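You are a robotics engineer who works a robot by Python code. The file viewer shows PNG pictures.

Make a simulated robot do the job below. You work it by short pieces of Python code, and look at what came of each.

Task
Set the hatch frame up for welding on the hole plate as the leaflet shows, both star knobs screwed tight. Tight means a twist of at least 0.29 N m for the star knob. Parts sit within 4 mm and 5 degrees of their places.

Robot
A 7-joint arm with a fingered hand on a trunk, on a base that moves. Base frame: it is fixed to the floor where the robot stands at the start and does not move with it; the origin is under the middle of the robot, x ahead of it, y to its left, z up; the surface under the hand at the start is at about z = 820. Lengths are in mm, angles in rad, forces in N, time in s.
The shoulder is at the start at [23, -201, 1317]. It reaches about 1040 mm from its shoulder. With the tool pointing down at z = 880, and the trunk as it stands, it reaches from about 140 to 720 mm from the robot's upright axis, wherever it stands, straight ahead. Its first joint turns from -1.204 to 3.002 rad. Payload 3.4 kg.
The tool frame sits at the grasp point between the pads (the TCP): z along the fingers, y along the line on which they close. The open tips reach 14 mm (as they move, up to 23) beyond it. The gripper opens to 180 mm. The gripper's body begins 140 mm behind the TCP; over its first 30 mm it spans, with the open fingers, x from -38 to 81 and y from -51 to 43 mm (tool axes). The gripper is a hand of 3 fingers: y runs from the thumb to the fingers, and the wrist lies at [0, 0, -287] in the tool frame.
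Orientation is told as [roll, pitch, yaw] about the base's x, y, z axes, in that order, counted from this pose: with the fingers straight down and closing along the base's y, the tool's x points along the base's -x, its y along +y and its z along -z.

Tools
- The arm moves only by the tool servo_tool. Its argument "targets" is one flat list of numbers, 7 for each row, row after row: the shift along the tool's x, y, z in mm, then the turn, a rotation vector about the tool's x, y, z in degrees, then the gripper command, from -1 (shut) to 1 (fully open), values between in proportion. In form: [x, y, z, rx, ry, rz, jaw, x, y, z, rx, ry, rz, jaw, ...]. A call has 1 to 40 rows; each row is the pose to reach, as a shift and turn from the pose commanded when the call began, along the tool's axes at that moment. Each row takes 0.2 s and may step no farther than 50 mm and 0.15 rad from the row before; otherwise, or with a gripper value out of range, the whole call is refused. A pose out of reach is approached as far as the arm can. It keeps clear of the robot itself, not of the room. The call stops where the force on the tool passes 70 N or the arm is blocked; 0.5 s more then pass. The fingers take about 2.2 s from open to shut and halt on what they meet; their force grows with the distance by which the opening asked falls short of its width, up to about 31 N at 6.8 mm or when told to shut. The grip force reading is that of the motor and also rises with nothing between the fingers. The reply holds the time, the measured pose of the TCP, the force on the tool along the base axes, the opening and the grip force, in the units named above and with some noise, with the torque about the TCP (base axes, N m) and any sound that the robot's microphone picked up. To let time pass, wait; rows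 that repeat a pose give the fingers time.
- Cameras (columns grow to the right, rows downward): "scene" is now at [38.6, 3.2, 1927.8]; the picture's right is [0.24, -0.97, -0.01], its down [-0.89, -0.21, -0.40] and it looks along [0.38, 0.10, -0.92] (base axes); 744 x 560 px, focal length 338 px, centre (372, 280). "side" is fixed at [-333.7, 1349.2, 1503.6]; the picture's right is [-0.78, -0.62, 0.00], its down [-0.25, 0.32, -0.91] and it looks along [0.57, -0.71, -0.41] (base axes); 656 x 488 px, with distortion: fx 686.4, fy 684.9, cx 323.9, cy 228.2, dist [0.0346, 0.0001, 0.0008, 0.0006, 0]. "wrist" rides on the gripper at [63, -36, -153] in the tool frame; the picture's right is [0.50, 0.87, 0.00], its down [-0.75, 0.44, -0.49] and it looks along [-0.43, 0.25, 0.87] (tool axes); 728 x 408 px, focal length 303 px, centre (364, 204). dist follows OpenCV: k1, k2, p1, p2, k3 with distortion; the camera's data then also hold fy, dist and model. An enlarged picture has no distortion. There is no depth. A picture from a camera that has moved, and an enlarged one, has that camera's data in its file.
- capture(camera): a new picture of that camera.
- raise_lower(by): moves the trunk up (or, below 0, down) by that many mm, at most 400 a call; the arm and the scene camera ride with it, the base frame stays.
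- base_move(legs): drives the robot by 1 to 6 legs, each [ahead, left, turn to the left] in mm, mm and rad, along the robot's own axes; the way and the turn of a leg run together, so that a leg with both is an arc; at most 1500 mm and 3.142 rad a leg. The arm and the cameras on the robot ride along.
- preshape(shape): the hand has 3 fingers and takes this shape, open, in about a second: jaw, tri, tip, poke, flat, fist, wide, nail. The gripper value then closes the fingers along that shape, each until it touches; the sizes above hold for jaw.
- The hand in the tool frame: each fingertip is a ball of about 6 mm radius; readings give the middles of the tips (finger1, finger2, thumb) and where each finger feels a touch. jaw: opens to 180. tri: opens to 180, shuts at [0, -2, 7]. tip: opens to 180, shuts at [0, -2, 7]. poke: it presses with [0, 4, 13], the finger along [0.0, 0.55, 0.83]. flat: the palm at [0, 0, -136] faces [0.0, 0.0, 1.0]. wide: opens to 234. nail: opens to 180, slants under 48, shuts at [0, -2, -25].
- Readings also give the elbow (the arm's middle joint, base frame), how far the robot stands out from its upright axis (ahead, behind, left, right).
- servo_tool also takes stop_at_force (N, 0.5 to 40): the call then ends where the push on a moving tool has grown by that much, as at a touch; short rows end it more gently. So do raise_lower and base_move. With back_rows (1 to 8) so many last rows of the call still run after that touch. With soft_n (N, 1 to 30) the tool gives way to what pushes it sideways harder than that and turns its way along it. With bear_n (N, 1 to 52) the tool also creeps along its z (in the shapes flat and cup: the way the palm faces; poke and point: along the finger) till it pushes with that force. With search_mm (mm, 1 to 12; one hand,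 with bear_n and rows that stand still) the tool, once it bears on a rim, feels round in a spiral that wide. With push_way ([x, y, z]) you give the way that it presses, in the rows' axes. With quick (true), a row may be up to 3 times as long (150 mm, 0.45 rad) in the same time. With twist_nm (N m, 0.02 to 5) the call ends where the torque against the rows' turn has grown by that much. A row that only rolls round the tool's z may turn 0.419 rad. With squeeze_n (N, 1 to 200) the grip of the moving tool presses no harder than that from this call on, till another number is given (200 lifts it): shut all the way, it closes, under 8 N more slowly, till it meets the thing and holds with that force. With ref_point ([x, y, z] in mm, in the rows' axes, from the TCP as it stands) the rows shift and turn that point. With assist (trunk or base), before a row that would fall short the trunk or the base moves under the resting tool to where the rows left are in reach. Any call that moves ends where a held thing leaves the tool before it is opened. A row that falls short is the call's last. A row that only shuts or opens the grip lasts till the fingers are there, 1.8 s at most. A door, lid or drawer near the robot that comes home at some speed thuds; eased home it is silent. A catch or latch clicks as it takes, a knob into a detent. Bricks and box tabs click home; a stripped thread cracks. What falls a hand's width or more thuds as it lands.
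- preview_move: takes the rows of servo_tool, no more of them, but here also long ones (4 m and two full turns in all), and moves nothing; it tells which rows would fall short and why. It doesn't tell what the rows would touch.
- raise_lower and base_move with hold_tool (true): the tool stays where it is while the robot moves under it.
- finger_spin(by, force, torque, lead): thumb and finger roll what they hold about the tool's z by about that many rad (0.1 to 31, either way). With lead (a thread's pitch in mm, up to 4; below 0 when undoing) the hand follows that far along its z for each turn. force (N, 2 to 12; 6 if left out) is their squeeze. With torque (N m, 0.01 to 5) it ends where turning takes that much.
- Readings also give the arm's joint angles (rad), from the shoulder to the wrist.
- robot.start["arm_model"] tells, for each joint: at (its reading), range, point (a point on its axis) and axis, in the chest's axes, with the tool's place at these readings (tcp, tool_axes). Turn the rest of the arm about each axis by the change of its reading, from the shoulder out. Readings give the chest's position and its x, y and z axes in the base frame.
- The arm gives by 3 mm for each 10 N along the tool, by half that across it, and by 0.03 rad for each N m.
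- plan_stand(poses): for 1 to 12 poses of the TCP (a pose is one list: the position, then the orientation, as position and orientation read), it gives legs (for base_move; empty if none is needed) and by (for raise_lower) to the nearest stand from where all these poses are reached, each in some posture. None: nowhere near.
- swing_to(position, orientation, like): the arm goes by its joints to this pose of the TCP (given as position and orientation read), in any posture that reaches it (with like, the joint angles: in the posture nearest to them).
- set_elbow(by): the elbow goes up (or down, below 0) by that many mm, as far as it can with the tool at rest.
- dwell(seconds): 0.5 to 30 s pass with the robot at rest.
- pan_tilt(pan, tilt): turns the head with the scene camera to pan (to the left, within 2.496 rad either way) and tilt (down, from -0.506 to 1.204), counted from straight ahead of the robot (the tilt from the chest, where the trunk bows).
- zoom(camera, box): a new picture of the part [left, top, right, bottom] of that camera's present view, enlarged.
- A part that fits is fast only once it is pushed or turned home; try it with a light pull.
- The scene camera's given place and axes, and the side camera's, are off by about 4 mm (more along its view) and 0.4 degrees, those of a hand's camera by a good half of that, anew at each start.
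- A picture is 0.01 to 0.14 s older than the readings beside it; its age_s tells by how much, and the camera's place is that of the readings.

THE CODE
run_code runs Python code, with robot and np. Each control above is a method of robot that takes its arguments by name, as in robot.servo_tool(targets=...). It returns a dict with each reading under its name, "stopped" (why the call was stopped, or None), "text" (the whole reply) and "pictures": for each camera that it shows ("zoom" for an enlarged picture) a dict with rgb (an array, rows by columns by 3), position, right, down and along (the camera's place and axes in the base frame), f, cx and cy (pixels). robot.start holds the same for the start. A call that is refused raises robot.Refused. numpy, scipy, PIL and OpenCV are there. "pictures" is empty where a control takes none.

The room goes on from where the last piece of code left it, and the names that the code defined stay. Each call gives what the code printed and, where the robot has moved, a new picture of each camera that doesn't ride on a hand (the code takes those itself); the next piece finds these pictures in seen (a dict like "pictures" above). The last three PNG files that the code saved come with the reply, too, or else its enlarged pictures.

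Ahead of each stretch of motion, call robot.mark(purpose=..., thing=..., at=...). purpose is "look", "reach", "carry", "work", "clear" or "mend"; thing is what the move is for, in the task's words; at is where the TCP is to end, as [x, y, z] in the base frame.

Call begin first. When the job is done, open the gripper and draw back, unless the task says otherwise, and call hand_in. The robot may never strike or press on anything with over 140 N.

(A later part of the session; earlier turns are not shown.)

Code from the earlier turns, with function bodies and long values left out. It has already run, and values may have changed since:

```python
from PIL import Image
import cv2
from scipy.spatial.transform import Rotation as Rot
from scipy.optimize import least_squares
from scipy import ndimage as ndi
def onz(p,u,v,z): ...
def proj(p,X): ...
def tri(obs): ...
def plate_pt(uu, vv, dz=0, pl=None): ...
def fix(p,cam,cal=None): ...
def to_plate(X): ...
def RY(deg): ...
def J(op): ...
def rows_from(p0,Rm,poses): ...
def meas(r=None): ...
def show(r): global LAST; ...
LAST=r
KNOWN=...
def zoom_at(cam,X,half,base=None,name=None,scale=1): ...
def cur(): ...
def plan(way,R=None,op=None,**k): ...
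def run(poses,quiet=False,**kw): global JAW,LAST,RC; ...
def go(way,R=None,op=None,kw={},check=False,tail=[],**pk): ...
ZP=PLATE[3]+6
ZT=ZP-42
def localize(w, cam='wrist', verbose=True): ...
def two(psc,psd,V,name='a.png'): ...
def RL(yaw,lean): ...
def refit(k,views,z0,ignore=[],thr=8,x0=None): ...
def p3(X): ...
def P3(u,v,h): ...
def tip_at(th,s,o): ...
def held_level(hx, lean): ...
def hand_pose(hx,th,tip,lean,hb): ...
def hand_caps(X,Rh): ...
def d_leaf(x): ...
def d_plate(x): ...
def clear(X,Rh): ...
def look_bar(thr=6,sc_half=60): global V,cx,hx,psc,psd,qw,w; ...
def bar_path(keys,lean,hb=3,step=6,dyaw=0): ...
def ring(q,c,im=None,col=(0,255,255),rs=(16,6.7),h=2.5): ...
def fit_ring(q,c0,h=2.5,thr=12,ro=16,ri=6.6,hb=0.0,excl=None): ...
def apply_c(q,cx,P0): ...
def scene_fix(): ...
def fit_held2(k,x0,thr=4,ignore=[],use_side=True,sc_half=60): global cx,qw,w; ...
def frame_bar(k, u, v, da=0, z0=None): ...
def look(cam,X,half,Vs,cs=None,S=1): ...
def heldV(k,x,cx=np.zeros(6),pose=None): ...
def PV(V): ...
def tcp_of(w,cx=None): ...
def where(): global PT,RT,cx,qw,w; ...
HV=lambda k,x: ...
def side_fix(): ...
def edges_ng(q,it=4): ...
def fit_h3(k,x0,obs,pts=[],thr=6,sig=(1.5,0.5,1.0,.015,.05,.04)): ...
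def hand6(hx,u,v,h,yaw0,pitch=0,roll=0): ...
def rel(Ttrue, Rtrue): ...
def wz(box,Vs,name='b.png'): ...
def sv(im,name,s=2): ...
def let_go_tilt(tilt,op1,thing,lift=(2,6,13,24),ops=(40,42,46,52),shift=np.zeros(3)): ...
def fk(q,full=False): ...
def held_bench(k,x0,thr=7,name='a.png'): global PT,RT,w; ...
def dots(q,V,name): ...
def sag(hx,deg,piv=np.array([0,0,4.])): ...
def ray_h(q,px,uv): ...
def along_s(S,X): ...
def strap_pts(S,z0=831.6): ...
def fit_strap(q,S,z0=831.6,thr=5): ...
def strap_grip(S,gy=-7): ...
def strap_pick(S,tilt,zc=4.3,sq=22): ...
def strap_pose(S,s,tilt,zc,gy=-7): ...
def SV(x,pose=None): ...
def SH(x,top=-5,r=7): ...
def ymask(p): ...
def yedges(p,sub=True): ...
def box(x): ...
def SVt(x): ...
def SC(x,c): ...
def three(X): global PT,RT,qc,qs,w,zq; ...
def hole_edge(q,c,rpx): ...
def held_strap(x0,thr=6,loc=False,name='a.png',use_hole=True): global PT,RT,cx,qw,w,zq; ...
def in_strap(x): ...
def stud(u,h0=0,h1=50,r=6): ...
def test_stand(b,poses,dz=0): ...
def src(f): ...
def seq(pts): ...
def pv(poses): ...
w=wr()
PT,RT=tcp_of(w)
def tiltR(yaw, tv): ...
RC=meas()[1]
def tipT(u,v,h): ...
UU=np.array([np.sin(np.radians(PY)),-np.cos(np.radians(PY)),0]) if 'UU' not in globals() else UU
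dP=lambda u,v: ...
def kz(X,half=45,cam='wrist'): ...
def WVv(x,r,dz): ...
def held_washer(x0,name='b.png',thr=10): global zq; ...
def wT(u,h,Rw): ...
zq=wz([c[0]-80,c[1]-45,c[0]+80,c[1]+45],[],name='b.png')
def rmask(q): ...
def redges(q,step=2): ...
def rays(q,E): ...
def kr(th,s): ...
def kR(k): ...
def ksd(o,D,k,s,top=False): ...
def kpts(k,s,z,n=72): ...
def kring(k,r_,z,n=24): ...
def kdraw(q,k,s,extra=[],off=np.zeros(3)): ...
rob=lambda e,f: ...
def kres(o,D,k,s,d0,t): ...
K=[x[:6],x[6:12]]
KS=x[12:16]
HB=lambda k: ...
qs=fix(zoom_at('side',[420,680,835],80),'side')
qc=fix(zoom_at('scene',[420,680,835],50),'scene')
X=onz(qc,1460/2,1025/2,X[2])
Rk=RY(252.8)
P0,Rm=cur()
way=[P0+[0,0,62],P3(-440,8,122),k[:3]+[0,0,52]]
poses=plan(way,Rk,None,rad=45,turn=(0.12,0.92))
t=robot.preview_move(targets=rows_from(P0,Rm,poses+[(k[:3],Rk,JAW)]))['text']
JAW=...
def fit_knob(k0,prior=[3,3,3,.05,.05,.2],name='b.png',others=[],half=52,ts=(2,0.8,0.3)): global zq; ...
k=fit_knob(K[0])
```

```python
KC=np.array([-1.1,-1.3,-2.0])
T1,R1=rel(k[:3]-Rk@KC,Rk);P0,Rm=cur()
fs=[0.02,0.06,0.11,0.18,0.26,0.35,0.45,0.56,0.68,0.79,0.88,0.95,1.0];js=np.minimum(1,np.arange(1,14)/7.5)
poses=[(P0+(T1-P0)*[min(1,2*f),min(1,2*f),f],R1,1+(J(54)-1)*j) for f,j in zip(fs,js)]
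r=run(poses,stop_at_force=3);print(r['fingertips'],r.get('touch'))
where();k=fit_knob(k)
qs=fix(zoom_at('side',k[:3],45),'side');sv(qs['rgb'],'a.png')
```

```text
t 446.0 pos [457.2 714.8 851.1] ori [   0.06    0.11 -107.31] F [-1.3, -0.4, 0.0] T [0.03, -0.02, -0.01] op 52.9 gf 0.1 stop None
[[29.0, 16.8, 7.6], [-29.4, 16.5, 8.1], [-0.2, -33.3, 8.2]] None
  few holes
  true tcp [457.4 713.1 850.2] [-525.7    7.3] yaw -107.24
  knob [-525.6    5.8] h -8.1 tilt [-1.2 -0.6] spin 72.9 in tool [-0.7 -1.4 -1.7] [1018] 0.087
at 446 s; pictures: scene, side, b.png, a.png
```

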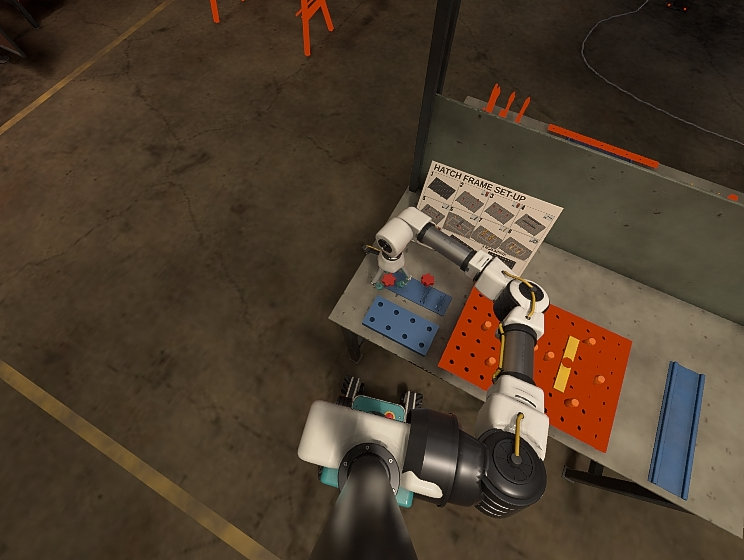

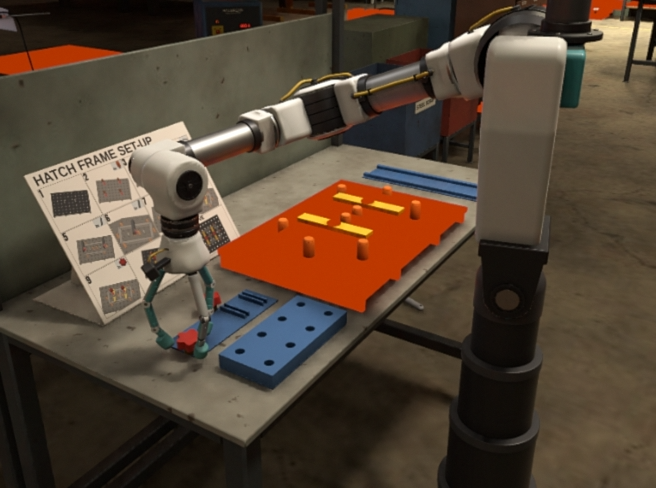

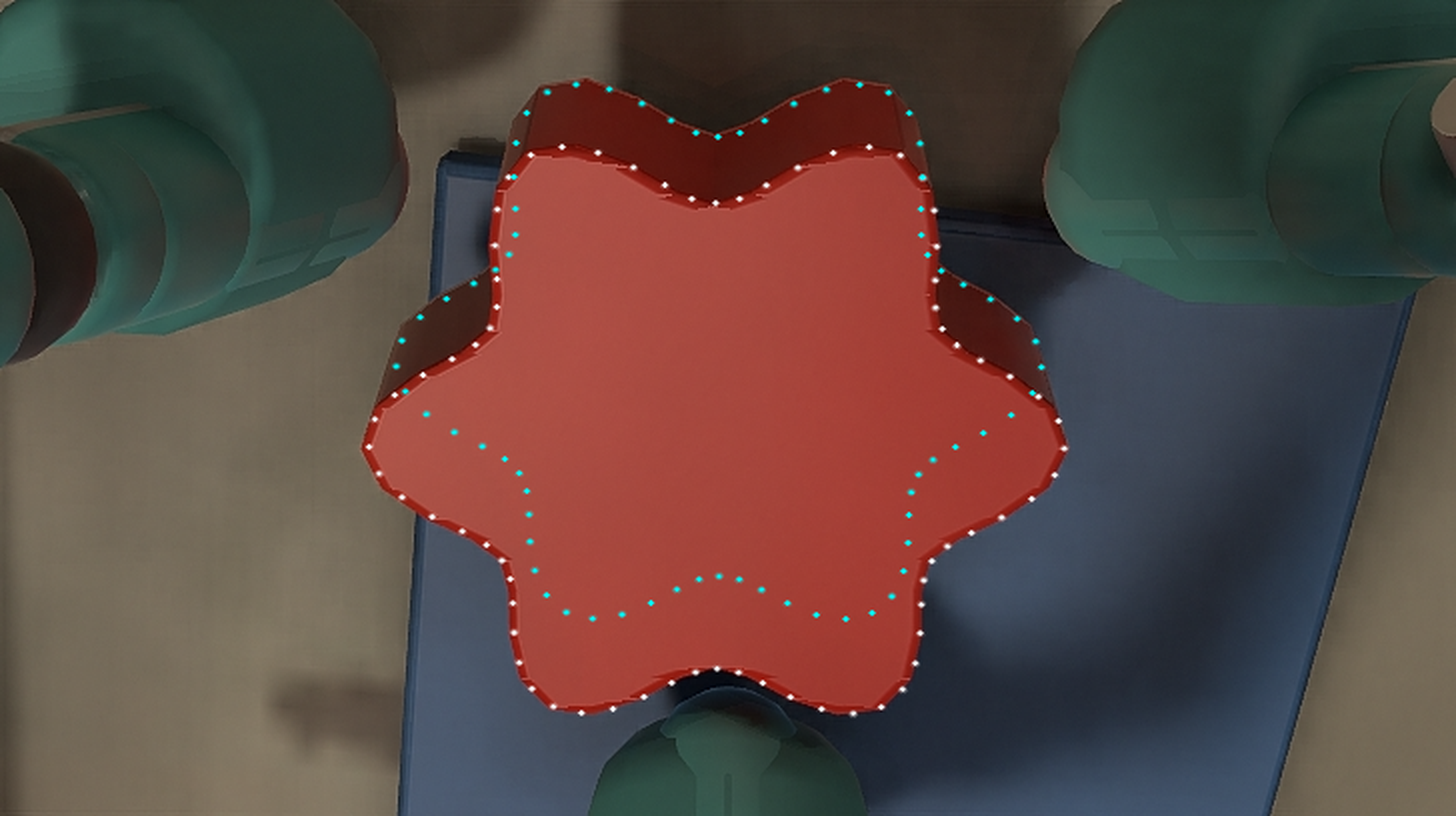

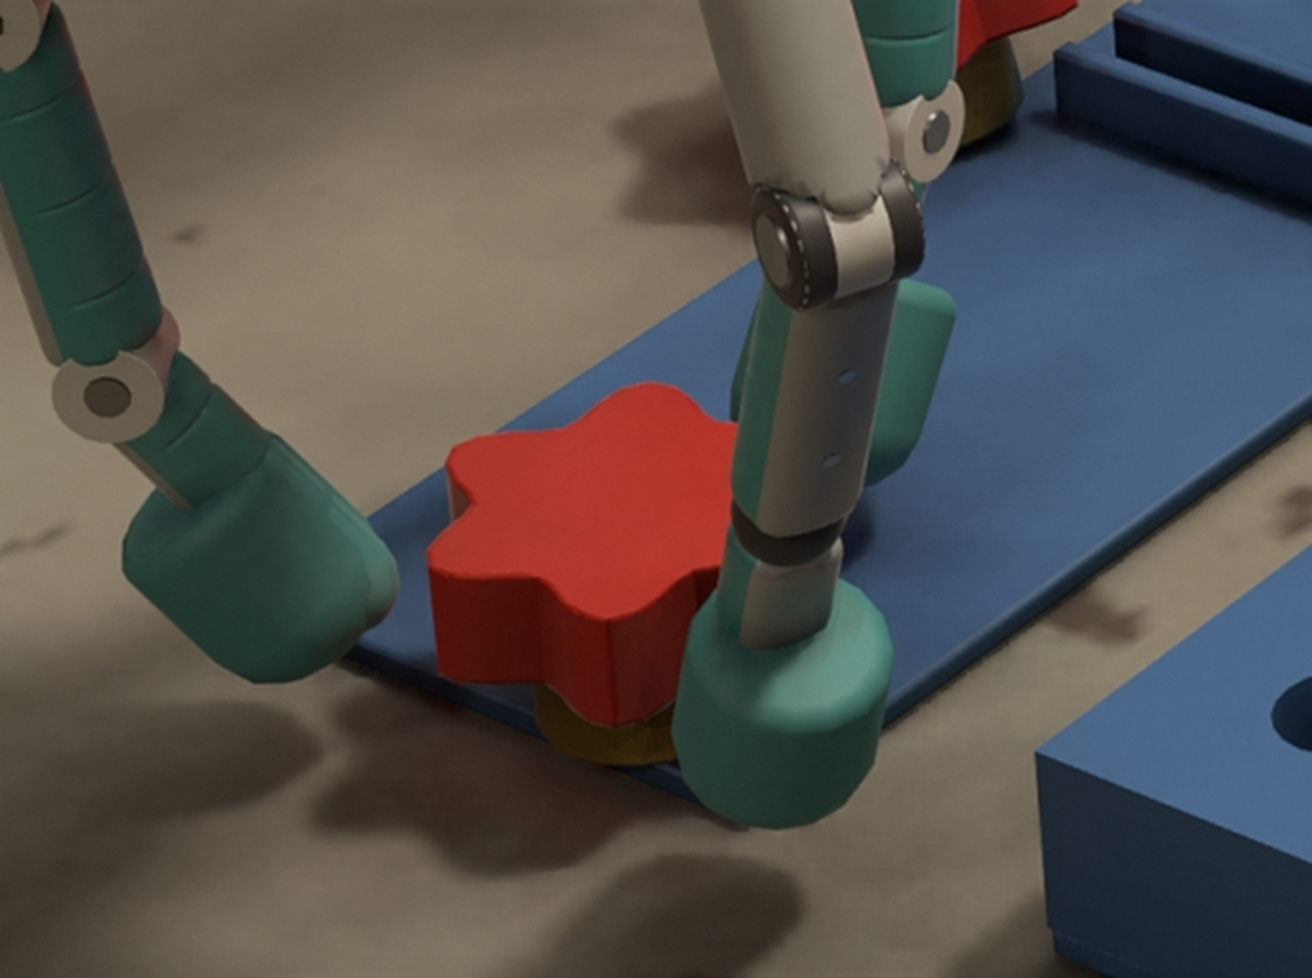

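```python
P0,Rm=cur()
r=run([(P0,Rm,-1.0)]*4,squeeze_n=15);print(r['fingertips'],r.get('touch'))
if r.get('touch') and all(r['touch']) and r['gripper_force']>12:
    robot.mark(purpose='carry',thing='star knob',at=[float(v) for v in plate_pt(75,0,75)])
    P0,Rm=cur();r=go([P0+[0,0,40]],None,None,vmax=20,acc=6);print(r['fingertips'],r.get('touch'))
    k[2]+=40
where();k=fit_knob(k)
qs=fix(zoom_at('side',k[:3]-[0,0,10],40),'side');sv(kdraw(qs,k,KS,[kring(k,13,-29)]),'a.png')
```

```text
t 447.6 pos [457.2 714.8 850.6] ori [   0.06    0.11 -107.31] F [-0.2, 0.6, 0.4] T [0.01, 0.0, 0.04] op 39.9 gf 15.1 stop None
[[22.3, 13.4, 7.1], [-21.9, 13.8, 6.8], [-0.5, -24.3, 6.1]] [[19.0, 11.4, 7.3], [-18.9, 11.8, 7.2], [-0.2, -20.3, 7.5]]
t 449.3 pos [456.4 715.  889. ] ori [   0.      0.11 -107.31] F [-0.3, 0.1, -2.1] T [0.01, 0.0, -0.01] op 39.9 gf 15.2 stop None
[[22.3, 13.4, 7.1], [-21.9, 13.8, 6.8], [-0.5, -24.3, 6.1]] [[18.7, 12.5, 7.5], [-18.9, 12.4, 7.0], [0.1, -21.0, 7.7]]
  few holes
  true tcp [456.3 715.  889.7] [-527.7    6.4] yaw -107.3
  knob [-525.8    6.8] h 30.6 tilt [-4.4 -0.9] spin 72.7 in tool [-1.6  1.1 -0.8] [894] 0.141
at 449 s; pictures: scene, side, b.png, a.png
```

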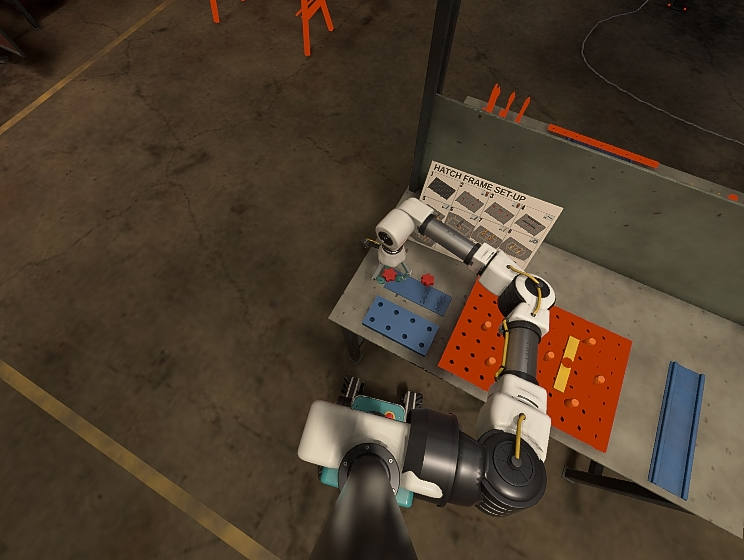

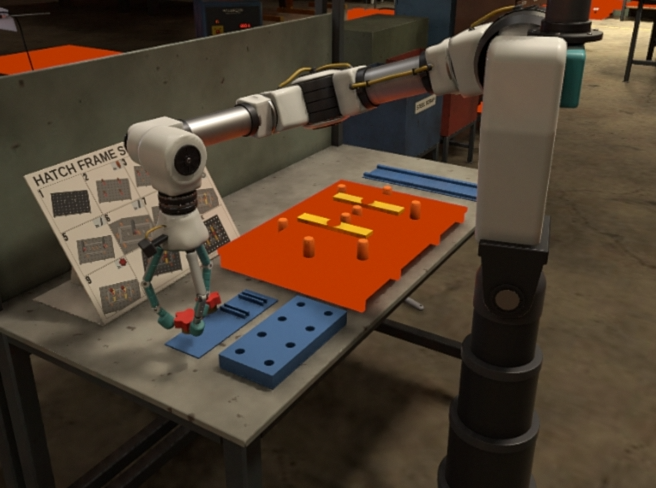

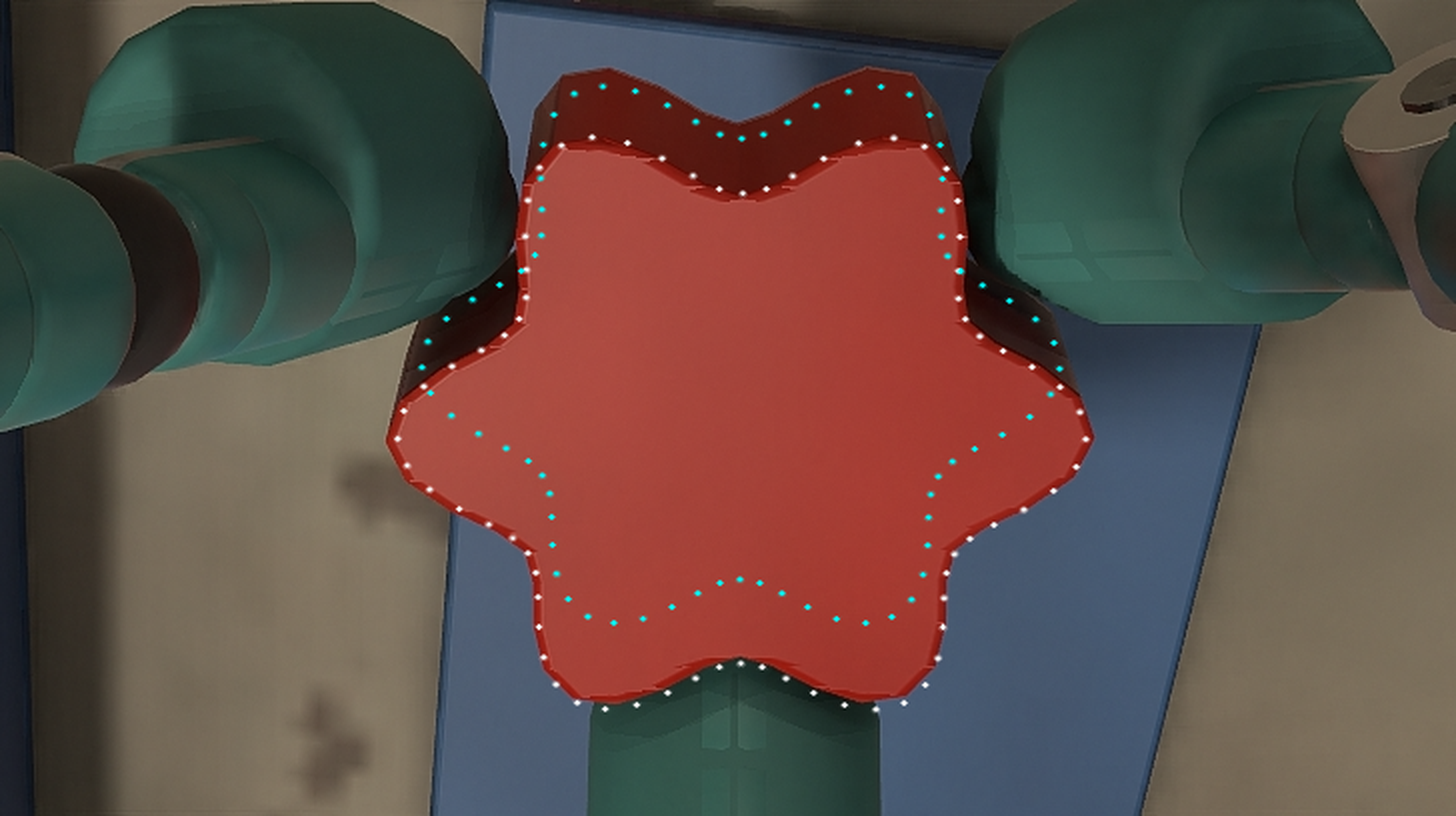

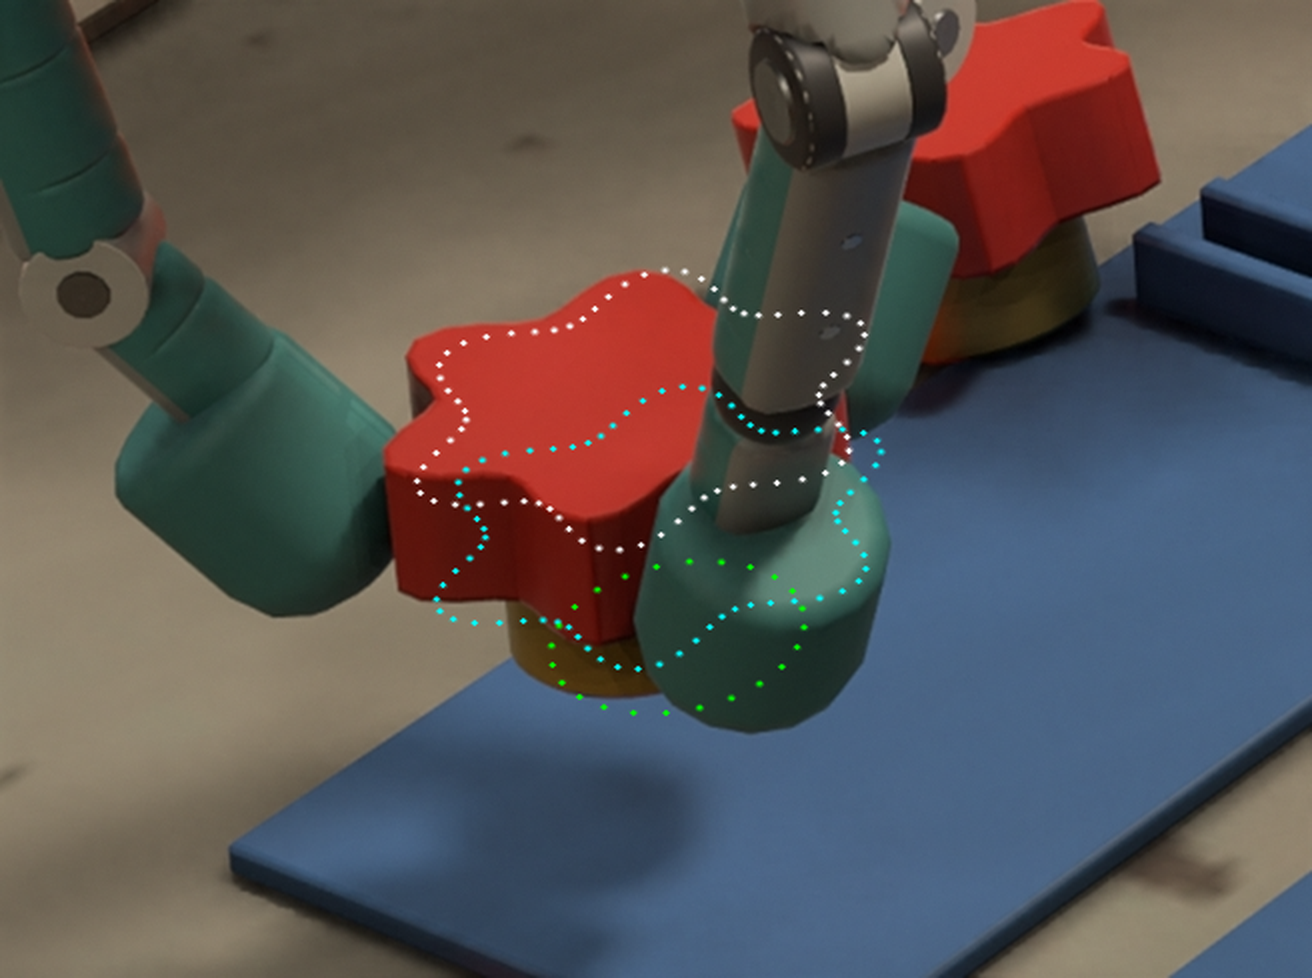

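```python
def kedges(q,k,srch,off=np.zeros(3)):
    # model outline points that are visible edges -> strongest colour step along the normal
    o=np.array(q['position'])+off;a=cv2.GaussianBlur(q['rgb'].astype(np.float32),(0,0),1.0);h,w_=a.shape[:2]
    red=rmask(q)|((a[...,0]>1.9*a[...,1])&(a[...,2]>0.3*a[...,1])&(a[...,0]>18))
    grn=ndi.binary_dilation((a[...,1]>a[...,0]+4)&(a[...,1]>a[...,2]-3),iterations=2)
    out=[]
    for z in (0,-KS[3]):
        V=kpts(k,KS,z,144);c=proj(q,V-off);t=np.roll(c,-1,0)-np.roll(c,1,0);n=np.c_[t[:,1],-t[:,0]];n/=np.linalg.norm(n,axis=1)[:,None]
        if ((c-c.mean(0))*n).sum()<0: n=-n
        D=V-o;D/=np.linalg.norm(D,axis=1)[:,None]
        Rk=kR(k);th=np.linspace(0,2*np.pi,144,endpoint=False);tt=np.roll(V,-1,0)-np.roll(V,1,0);N3=np.cross(tt,Rk[:,2]);N3/=np.linalg.norm(N3,axis=1)[:,None]
        facing=-(N3*D).sum(1)
        sil=ksd(o,D,k,KS)>-0.15
        for i in range(144):
            if z<0 and not(sil[i] and facing[i]>0.08): continue
            if z==0 and not sil[i] and facing[i]<0.15: continue
            s=np.arange(-srch,srch+.1,.5);P=c[i]+s[:,None]*n[i]
            if P.min()<3 or P[:,0].max()>w_-4 or P[:,1].max()>h-4: continue
            smp=lambda img,P:ndi.map_coordinates(img,[P[:,1]-.5,P[:,0]-.5],order=1)
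            ch=(a[...,0] if not sil[i] else None)
            if sil[i]:
                col=np.stack([smp(a[...,j],P) for j in range(3)],1);col=col/(col.sum(1,keepdims=True)+15);g=np.linalg.norm(np.gradient(col,axis=0),axis=1);th_g=0.008
            else:
                g=-np.gradient(smp(a[...,0],P));th_g=2.0
            j=np.argmax(g)
            if g[j]<th_g or j in(0,len(s)-1): continue
            pin=(P[j]-n[i]*3.5).astype(int);po=(P[j]+n[i]*3).astype(int)
            if not red[pin[1],pin[0]]: continue
            if (z<0 or not sil[i]) and grn[min(po[1],h-1),min(po[0],w_-1)]: continue
            out.append((P[j,0],P[j,1],z,sil[i]))
    return np.array(out)
def kplane(o,D,k,z):
    Rk=kR(k);o=Rk.T@(o-k[:3]);D=D@Rk;t=(z-o[2])/D[:,2];x=o[0]+t*D[:,0];y=o[1]+t*D[:,1];return np.hypot(x,y)-kr(np.arctan2(y,x),KS)
def fit_knob(k0,prior=[3,3,3,.05,.05,.2],name='b.png',cams=('side','scene'),half=52,sr=(20,10,5)):
    global zq,KQ,KOFF
    zq=kz(k0[:3]-kR(k0)[:,2]*7,half);KQ=[zq]+[fix(zoom_at(c_,k0[:3]-[0,0,8],{'side':30,'scene':22}[c_]),c_) for c_ in cams]
    x=np.r_[k0,np.zeros(3*len(cams)),0.4];d0=[np.linalg.norm(k0[:3]-q['position']) for q in KQ]
    for srch in (sr[0],)+tuple(sr):
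        offs=lambda x:[np.zeros(3)]+list(x[6:-1].reshape(-1,3))
        Es=[kedges(q,x[:6],srch,of) for q,of in zip(KQ,offs(x))];Ds=[rays(q,E[:,:2]) if len(E) else None for q,E in zip(KQ,Es)]
        def f(x):
            out=[]
            for q,E,D,of,d in zip(KQ,Es,Ds,offs(x),d0):
                if len(E)<8: continue
                o=np.array(q['position'])+of;out.append(rob((kplane(o,D,x[:6],E[:,2])+x[-1]*(1-E[:,3]))*d/np.linalg.norm(x[:3]-o),srch/20))
            return np.r_[np.concatenate(out),(x[:6]-k0)/prior*0.3,x[6:-1]*0.1,(x[-1]-.4)*2]
        s=least_squares(f,x,x_scale=np.r_[1,1,1,.03,.03,.03,np.ones(len(x)-6)],max_nfev=30);x=s.x
    k=x[:6];KOFF=offs(x)
    print('  knob',to_plate(k).round(1),'h',(k[2]-ZP).round(1),'tilt',np.degrees(k[3:5]).round(1),'spin',np.degrees(k[5]).round(1),'in tool',(RT.T@(k[:3]-PT)).round(1),[len(E) for E in Es],np.median(np.abs(s.fun)).round(3),x[6:].round(1))
    ims=[]
    for q,of,E in zip(KQ,KOFF,Es):
        im=kdraw(q,k,KS,[kring(k,13,-29)],of)
        ims.append(cv2.resize(im,(int(im.shape[1]*408/im.shape[0]),408),interpolation=cv2.INTER_AREA))
    Image.fromarray(np.hstack(ims)).save(name);return k
k0=k.copy();k0[3:5]=0;k0[:3]=PT+RT@[-1,0.5,-2]
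k=fit_knob(k0,sr=(24,12,5))
k_=fit_knob(k0,cams=(),name='a.png')
```

```text
knob [-527.1    6.6] h 33.7 tilt [0.3 1. ] spin 72.7 in tool [-0.4  0.3 -3.9] [160, 117, 157] 0.105 [-1.1 -1.7  0.1  0.3  1.7 -6.3 -0.2]
  knob [-527.4    6.6] h 33.8 tilt [-1.  1.] spin 72.6 in tool [-0.2  0.2 -4. ] [155] 0.087 [0.2]
at 449 s; pictures: b.png, a.png
```

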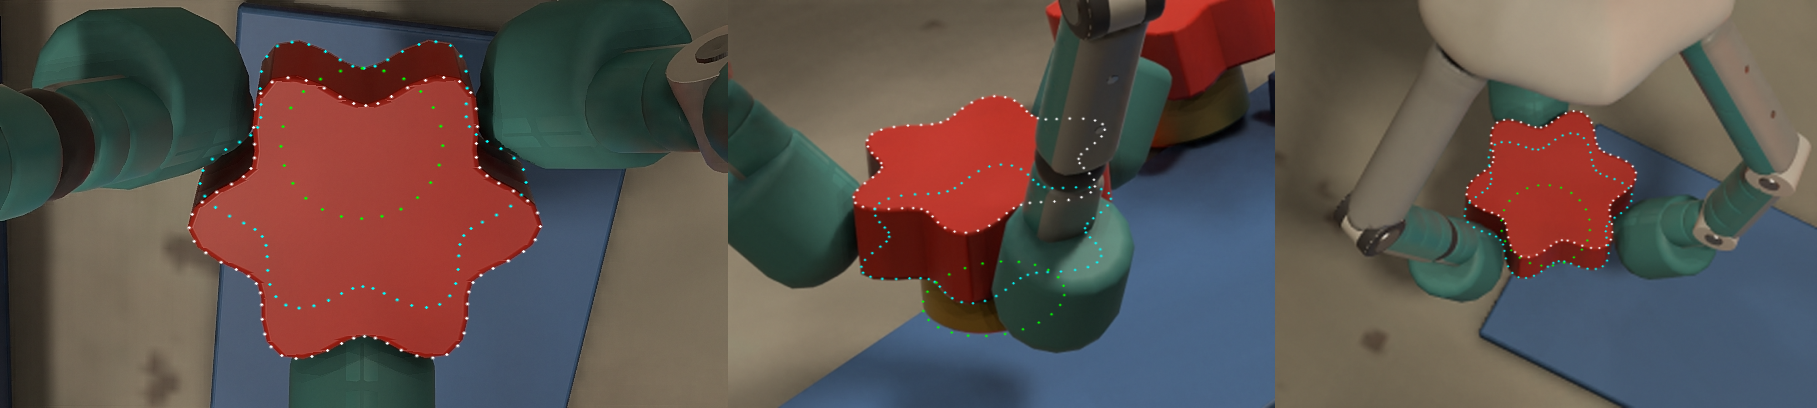

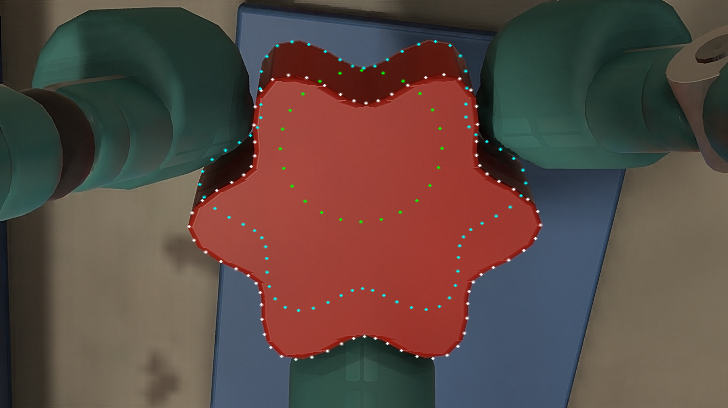

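```python
def in_hand(k): return RT.T@(k[:3]-PT),RT.T@kR(k)
def from_hand(h,k_like=None):
    Rk_=RT@h[1];z=Rk_[:,2];ax=np.cross([0,0,1],z);rv=ax/max(np.linalg.norm(ax),1e-9)*np.arcsin(min(1,np.linalg.norm(ax)))
    sp=Rot.from_matrix(Rot.from_rotvec(rv).as_matrix().T@Rk_).as_rotvec()[2];return np.r_[PT+RT@h[0],rv[:2],sp]
def knob_pose(h,u,hb,yaw,lev=1.0):
    # hand pose that puts the hub's bottom at height hb on the stud's axis, knob upright
    R_=RY(yaw);z=R_@h[1][:,2];ax=np.cross(z,[0,0,1]);R_=Rot.from_rotvec(ax*lev).as_matrix()@R_
    return plate_pt(u,0,hb)-R_@(h[0]-h[1][:,2]*28.7),R_
hk=in_hand(k);Tt,Rt=knob_pose(hk,75,60,270,0.7);P0,Rm=cur()
way=[P0+[0,0,80]+UU*50,Tt+[0,0,26]-UU*45,Tt]
poses=plan(way,Rt,None,rad=45,vmax=40,acc=9);print(len(poses))
print(np.array([np.r_[to_plate(p),p[2]-25-ZP] for p,_,_ in poses]).round(0).tolist())
spin=[(Tt-[0,0,12],Rt@Rot.from_euler('z',a,degrees=True).as_matrix(),-1.0) for a in range(20,301,20)]
t=robot.preview_move(targets=rows_from(P0,Rm,poses+spin))['text'];print(t)
```

```text
21
[[-525.0, 6.0, 8.0], [-518.0, 6.0, 20.0], [-506.0, 6.0, 39.0], [-488.0, 6.0, 63.0], [-455.0, 6.0, 81.0], [-417.0, 6.0, 84.0], [-378.0, 5.0, 84.0], [-339.0, 5.0, 85.0], [-301.0, 4.0, 85.0], [-262.0, 4.0, 85.0], [-223.0, 3.0, 85.0], [-184.0, 3.0, 85.0], [-146.0, 2.0, 85.0], [-107.0, 2.0, 85.0], [-68.0, 1.0, 85.0], [-30.0, 1.0, 86.0], [8.0, 0.0, 84.0], [38.0, -0.0, 77.0], [58.0, -0.0, 69.0], [70.0, -0.0, 62.0], [75.0, -0.0, 60.0]]
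would fall short: row 31, 32, 33, 34, 35, 36 (row 31: joint 7 at its end (1 is at the shoulder); short by 2.0 mm and 2.426 rad; another posture of the arm reaches the last pose; with assist the robot looks for a place from which the rows are in reach)
fingertips at the last pose, as now bent (base frame): [[502.0, 138.0, 926.0], [541.0, 116.0, 927.0], [502.0, 94.0, 927.0]]
at 449 s; pictures: scene, side
```

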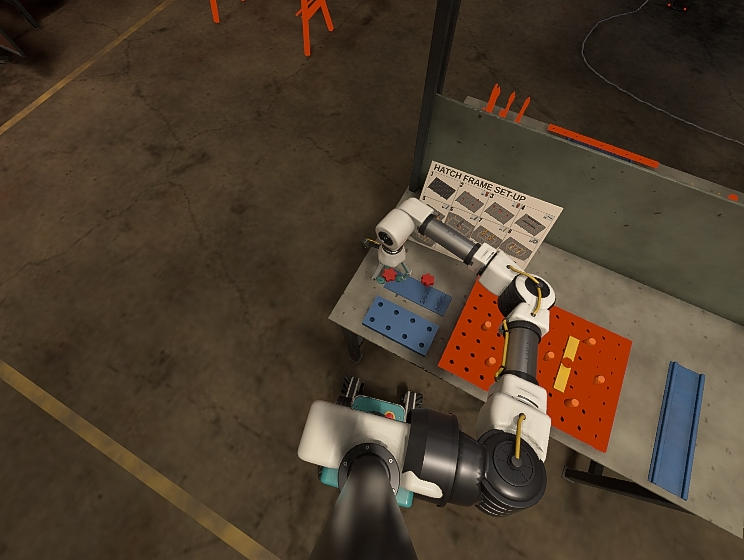

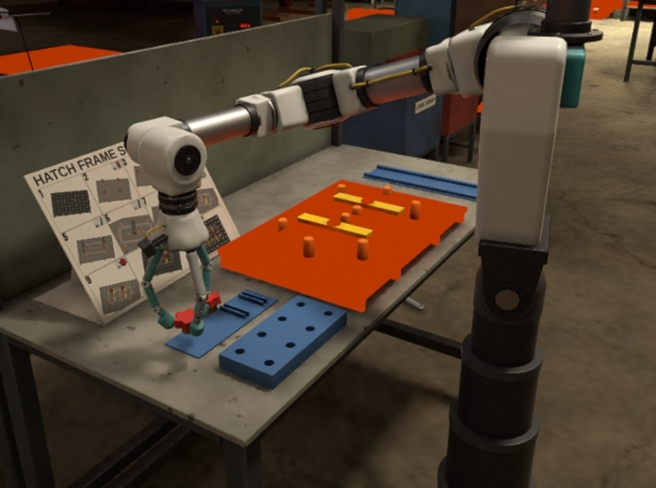

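```python
def rows_from(p0,Rm,poses):
    out=[];prev=np.zeros(3)
    for p,R,j in poses:
        v=Rot.from_matrix(Rm.T@R).as_rotvec();a=np.linalg.norm(v)
        if a>1e-6:
            c=[v/a*(a+2*np.pi*n) for n in (0,-1,1)];v=min(c,key=lambda x:np.linalg.norm(x-prev))
        prev=v;out+=list(Rm.T@(np.array(p)-p0))+list(np.degrees(v))+[j]
    return [float(v) for v in out]
t=robot.preview_move(targets=rows_from(P0,Rm,poses+spin))['text'];print(t)
if 'fall short' not in t:
    r=run(poses);print(r['fingertips'],r.get('touch'),np.degrees(r['joint angles']).round())
    where();k=fit_knob(from_hand(hk),sr=(12,8,5));hk=in_hand(k);Bk=k[:3]-kR(k)[:,2]*28.7;print(to_plate(Bk),Bk[2]-ZP)
```

```text
every row is in reach
fingertips at the last pose, as now bent (base frame): [[502.0, 138.0, 926.0], [541.0, 116.0, 927.0], [502.0, 94.0, 927.0]]
t 454.0 pos [515.6 114.4 945.9] ori [  0.69  -0.46 -90.36] F [-0.1, -0.3, -0.6] T [-0.03, -0.03, 0.0] op 39.9 gf 14.8 stop None
[[23.2, 13.5, 6.9], [-21.9, 13.8, 6.8], [0.3, -24.8, 6.5]] [[19.9, 10.9, 7.1], [-18.7, 12.1, 6.2], [-0.2, -20.3, 7.0]] [  63.   96.  -77.  104.  -92.   75. -151.]
  localize 9 [0.657 1.755 0.246] [-0.004 -0.031  0.077] res px 0.07
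  true tcp [517.  115.3 945.6] [75.1  3.4] yaw -90.25
  knob [76.1  3.9] h 87.3 tilt [-1.5 -0.6] spin 90.0 in tool [-1.   0.6 -1.7] [135, 147, 125] 0.172 [-1.3  2.1  0.7  1.  -0.5 -0.4 -0.1]
[76.881  4.108] 58.65697120642062
at 454 s; pictures: scene, side, b.png
```

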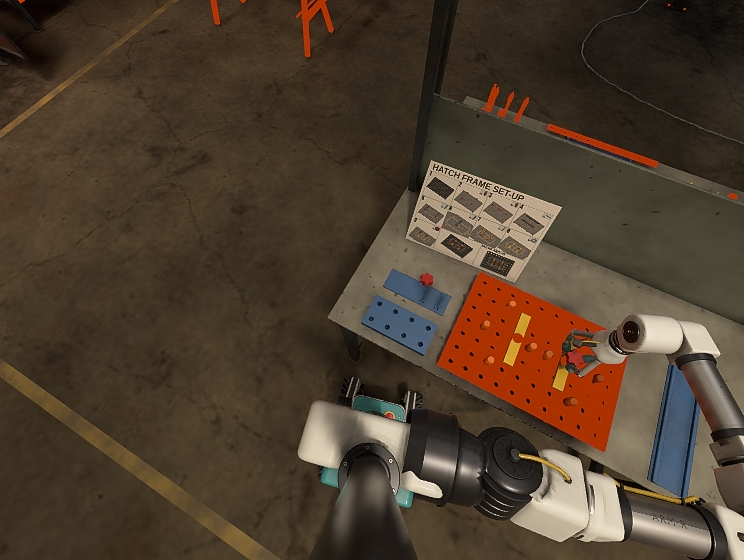

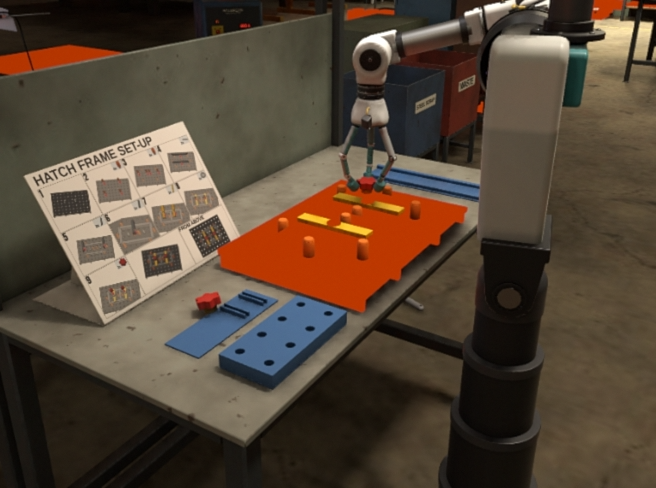

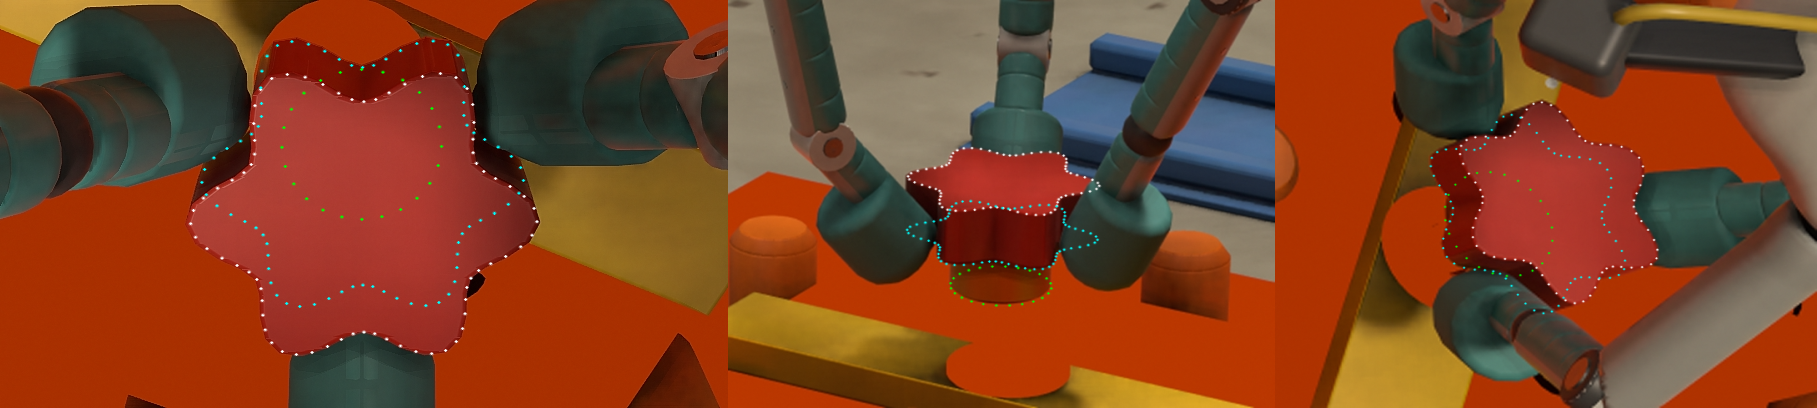

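```python
h1=(np.array([-0.6,0.4,-3.2]),None)
# average the two tilt estimates in the hand
zA=RY(252.7).T@kR(np.r_[0,0,0,np.radians([0.3,1.0]),0])[:,2];zB=hk[1][:,2];print(zA,zB)
z=(zA+zB)/2;z/=np.linalg.norm(z);Rfix=Rot.from_rotvec(np.cross(zB,z)).as_matrix();hk=(h1[0],Rfix@hk[1])
k=from_hand(hk);Bk=k[:3]-kR(k)[:,2]*28.7;print(to_plate(Bk),Bk[2]-ZP,np.degrees(k[3:5]))
T1,R1=rel(*knob_pose(hk,75,54.5,270,0.8));P0,Rm=cur();print(T1-P0)
poses=[(P0+(T1-P0)*[0.6,0.6,0.4],R1,-1.0),(P0+(T1-P0)*[1,1,0.75],R1,-1.0),(T1,R1,-1.0)]+[(T1+[0,0,-z],R1,-1.0) for z in np.arange(1.5,17,1.5)]
r=run(poses,stop_at_force=3);print(r['fingertips'],r.get('touch'))
where();k=fit_knob(from_hand(hk),sr=(12,8,5));Bk=k[:3]-kR(k)[:,2]*28.7;print(to_plate(Bk),Bk[2]-ZP)
k_=from_hand(hk);Bk=k_[:3]-kR(k_)[:,2]*28.7;print(to_plate(Bk),Bk[2]-ZP)
qs=fix(zoom_at('side',plate_pt(75,0,52),22),'side');sv(qs['rgb'],'a.png')
```

```text
[ 0.     0.018 -1.   ] [ 0.016  0.003 -1.   ]
[76.195  3.778] 60.18091421059353 [-0.989 -0.193]
[-3.746  0.39  -5.665]
t 456.7 pos [511.3 115.5 933.1] ori [  0.52   0.74 -89.73] F [0.8, 1.1, 0.8] T [-0.08, -0.02, 0.02] op 39.9 gf 15.0 stop stopped in row 11: the force on the tool changed by as much as was asked; the commanded pose now lies on the row's line, as far along as the tool got
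[[23.2, 13.5, 6.9], [-21.9, 12.1, 7.2], [0.3, -24.8, 6.5]] [[18.3, 12.4, 7.3], [-19.2, 11.4, 6.5], [0.4, -20.9, 7.2]]
  localize 10 [2.888 0.679 0.135] [-0.058 -0.036  0.004] res px 0.12
  true tcp [513.5 115.4 932.5] [74.6 -0.1] yaw -89.78
  knob [75.5  0.4] h 74.4 tilt [-1.  -0.5] spin 89.7 in tool [-0.8  0.6 -1.9] [132, 143, 126] 0.165 [-2.3  3.2  1.6  1.4 -1.2 -1.7 -0.2]
[75.993  0.626] 45.743153799184256
[75.237  0.245] 47.038149787762336
at 457 s; pictures: scene, side, b.png, a.png
```

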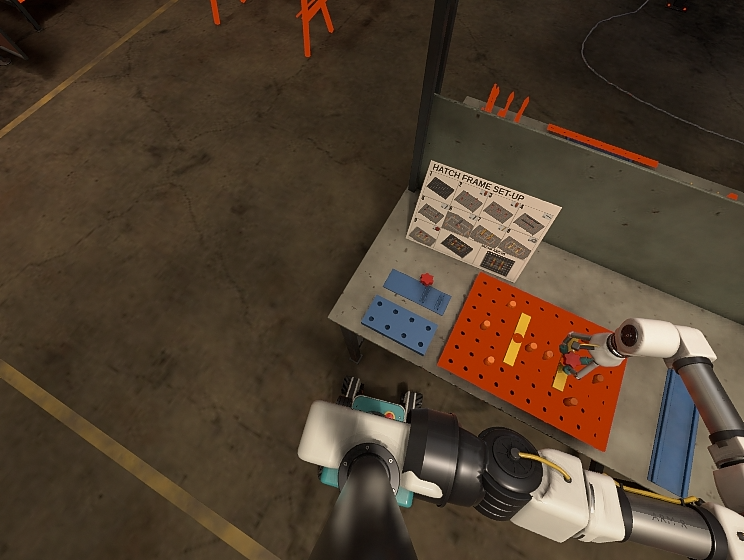

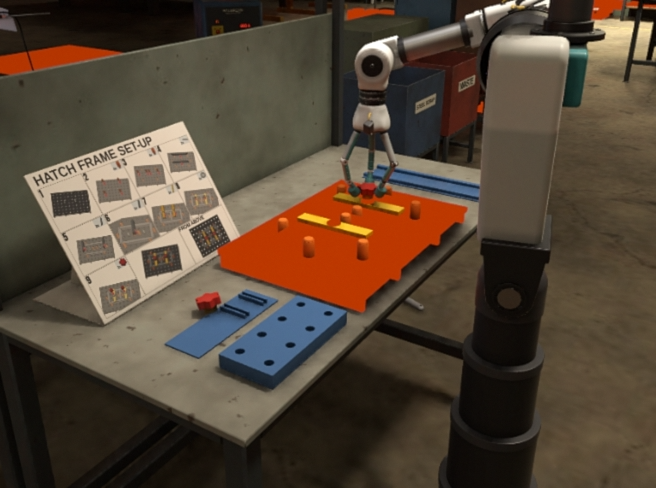

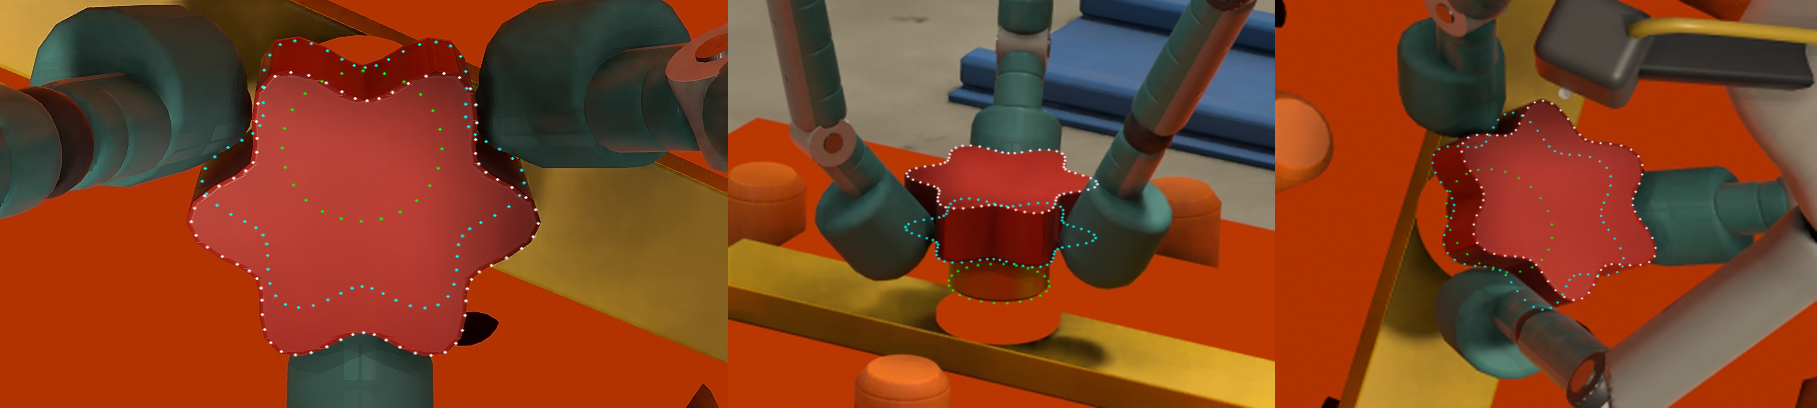

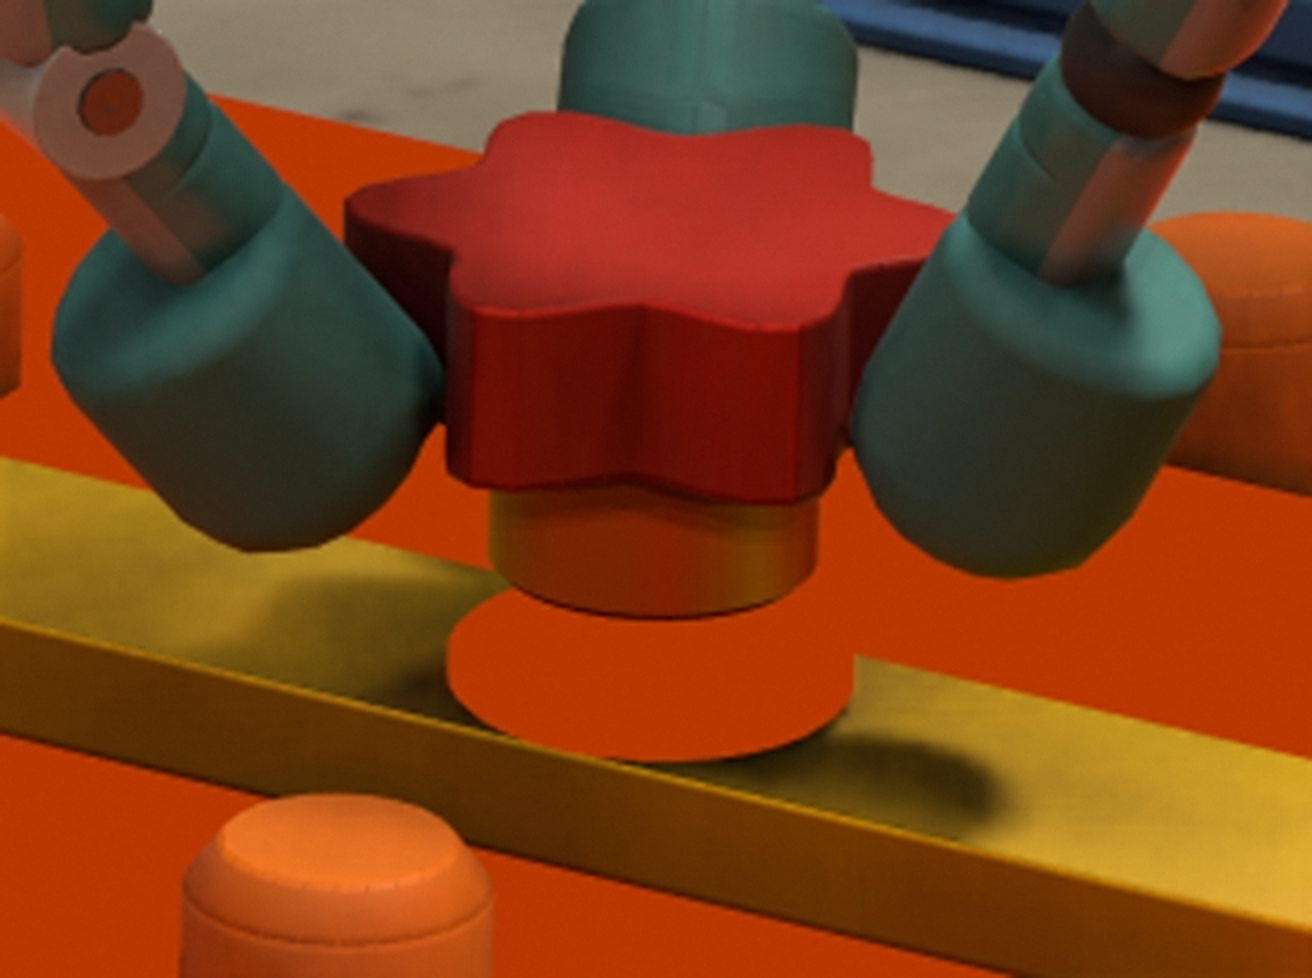

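```python
def roll(angles,jaw,ref=None,**kw):
    global LAST,RC,JAW
    t=[]
    for i,a in enumerate(angles): t+=[0.,0.,0.,0.,0.,float(a),float(jaw[i] if np.ndim(jaw) else jaw)]
    if ref is not None: kw['ref_point']=[float(v) for v in ref]
    Rn=RC@Rot.from_euler('z',angles[-1],degrees=True).as_matrix()
    r=robot.servo_tool(targets=t,**kw);LAST=r;JAW=t[-1];show(r);Rme=meas()[1];dv=Rot.from_matrix(Rn.T@Rme).as_rotvec()
    RC=Rme if np.linalg.norm(dv)>0.02 else Rn@Rot.from_rotvec(dv*0.1).as_matrix()
    extra=[l for l in r['text'].split('\n') if l.split(':')[0] not in KNOWN and not l.startswith('stopped')]
    if extra: print('   >>',extra)
    print('   j',np.degrees(r['joint angles']).round(),r['fingertips']);return r
ST=[8,22]+list(range(42,283,20))+[294,300]
robot.mark(purpose='work',thing='star knob',at=[float(v) for v in plate_pt(75,0,64)])
z0=PT[2];r=roll(ST,-1,ref=[0.6,1.0,0],bear_n=3,twist_nm=0.2)
where();k=fit_knob(from_hand(hk),sr=(16,10,5));print(PT[2]-z0)
qs=fix(zoom_at('side',plate_pt(75,0,52),22),'side');sv(qs['rgb'],'a.png')
```

```text
t 460.8 pos [512.6 113.7 930.9] ori [  0.8    0.   -29.74] F [0.1, 1.8, 1.4] T [-0.04, 0.07, 0.07] op 39.9 gf 15.0 stop None
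   j [ 49.  97. -68. 103. -90.  70. 147.] [[23.2, 13.5, 6.9], [-21.9, 12.1, 7.2], [0.3, -24.8, 6.5]]
  localize 6 [0.676 0.636 0.025] [-0.006  0.029 -0.097] res px 0.08
  true tcp [513.1 115.2 931. ] [74.8 -0.4] yaw -29.81
  knob [75.1  0.5] h 72.8 tilt [-0.3 -0.7] spin 150.2 in tool [-1.   0.4 -1.8] [133, 134, 93] 0.169 [ 0.1  0.3 -0.1 -1.1  1.5  4.1 -0.1]
-1.5184181794520555
at 461 s; pictures: scene, side, b.png, a.png
```

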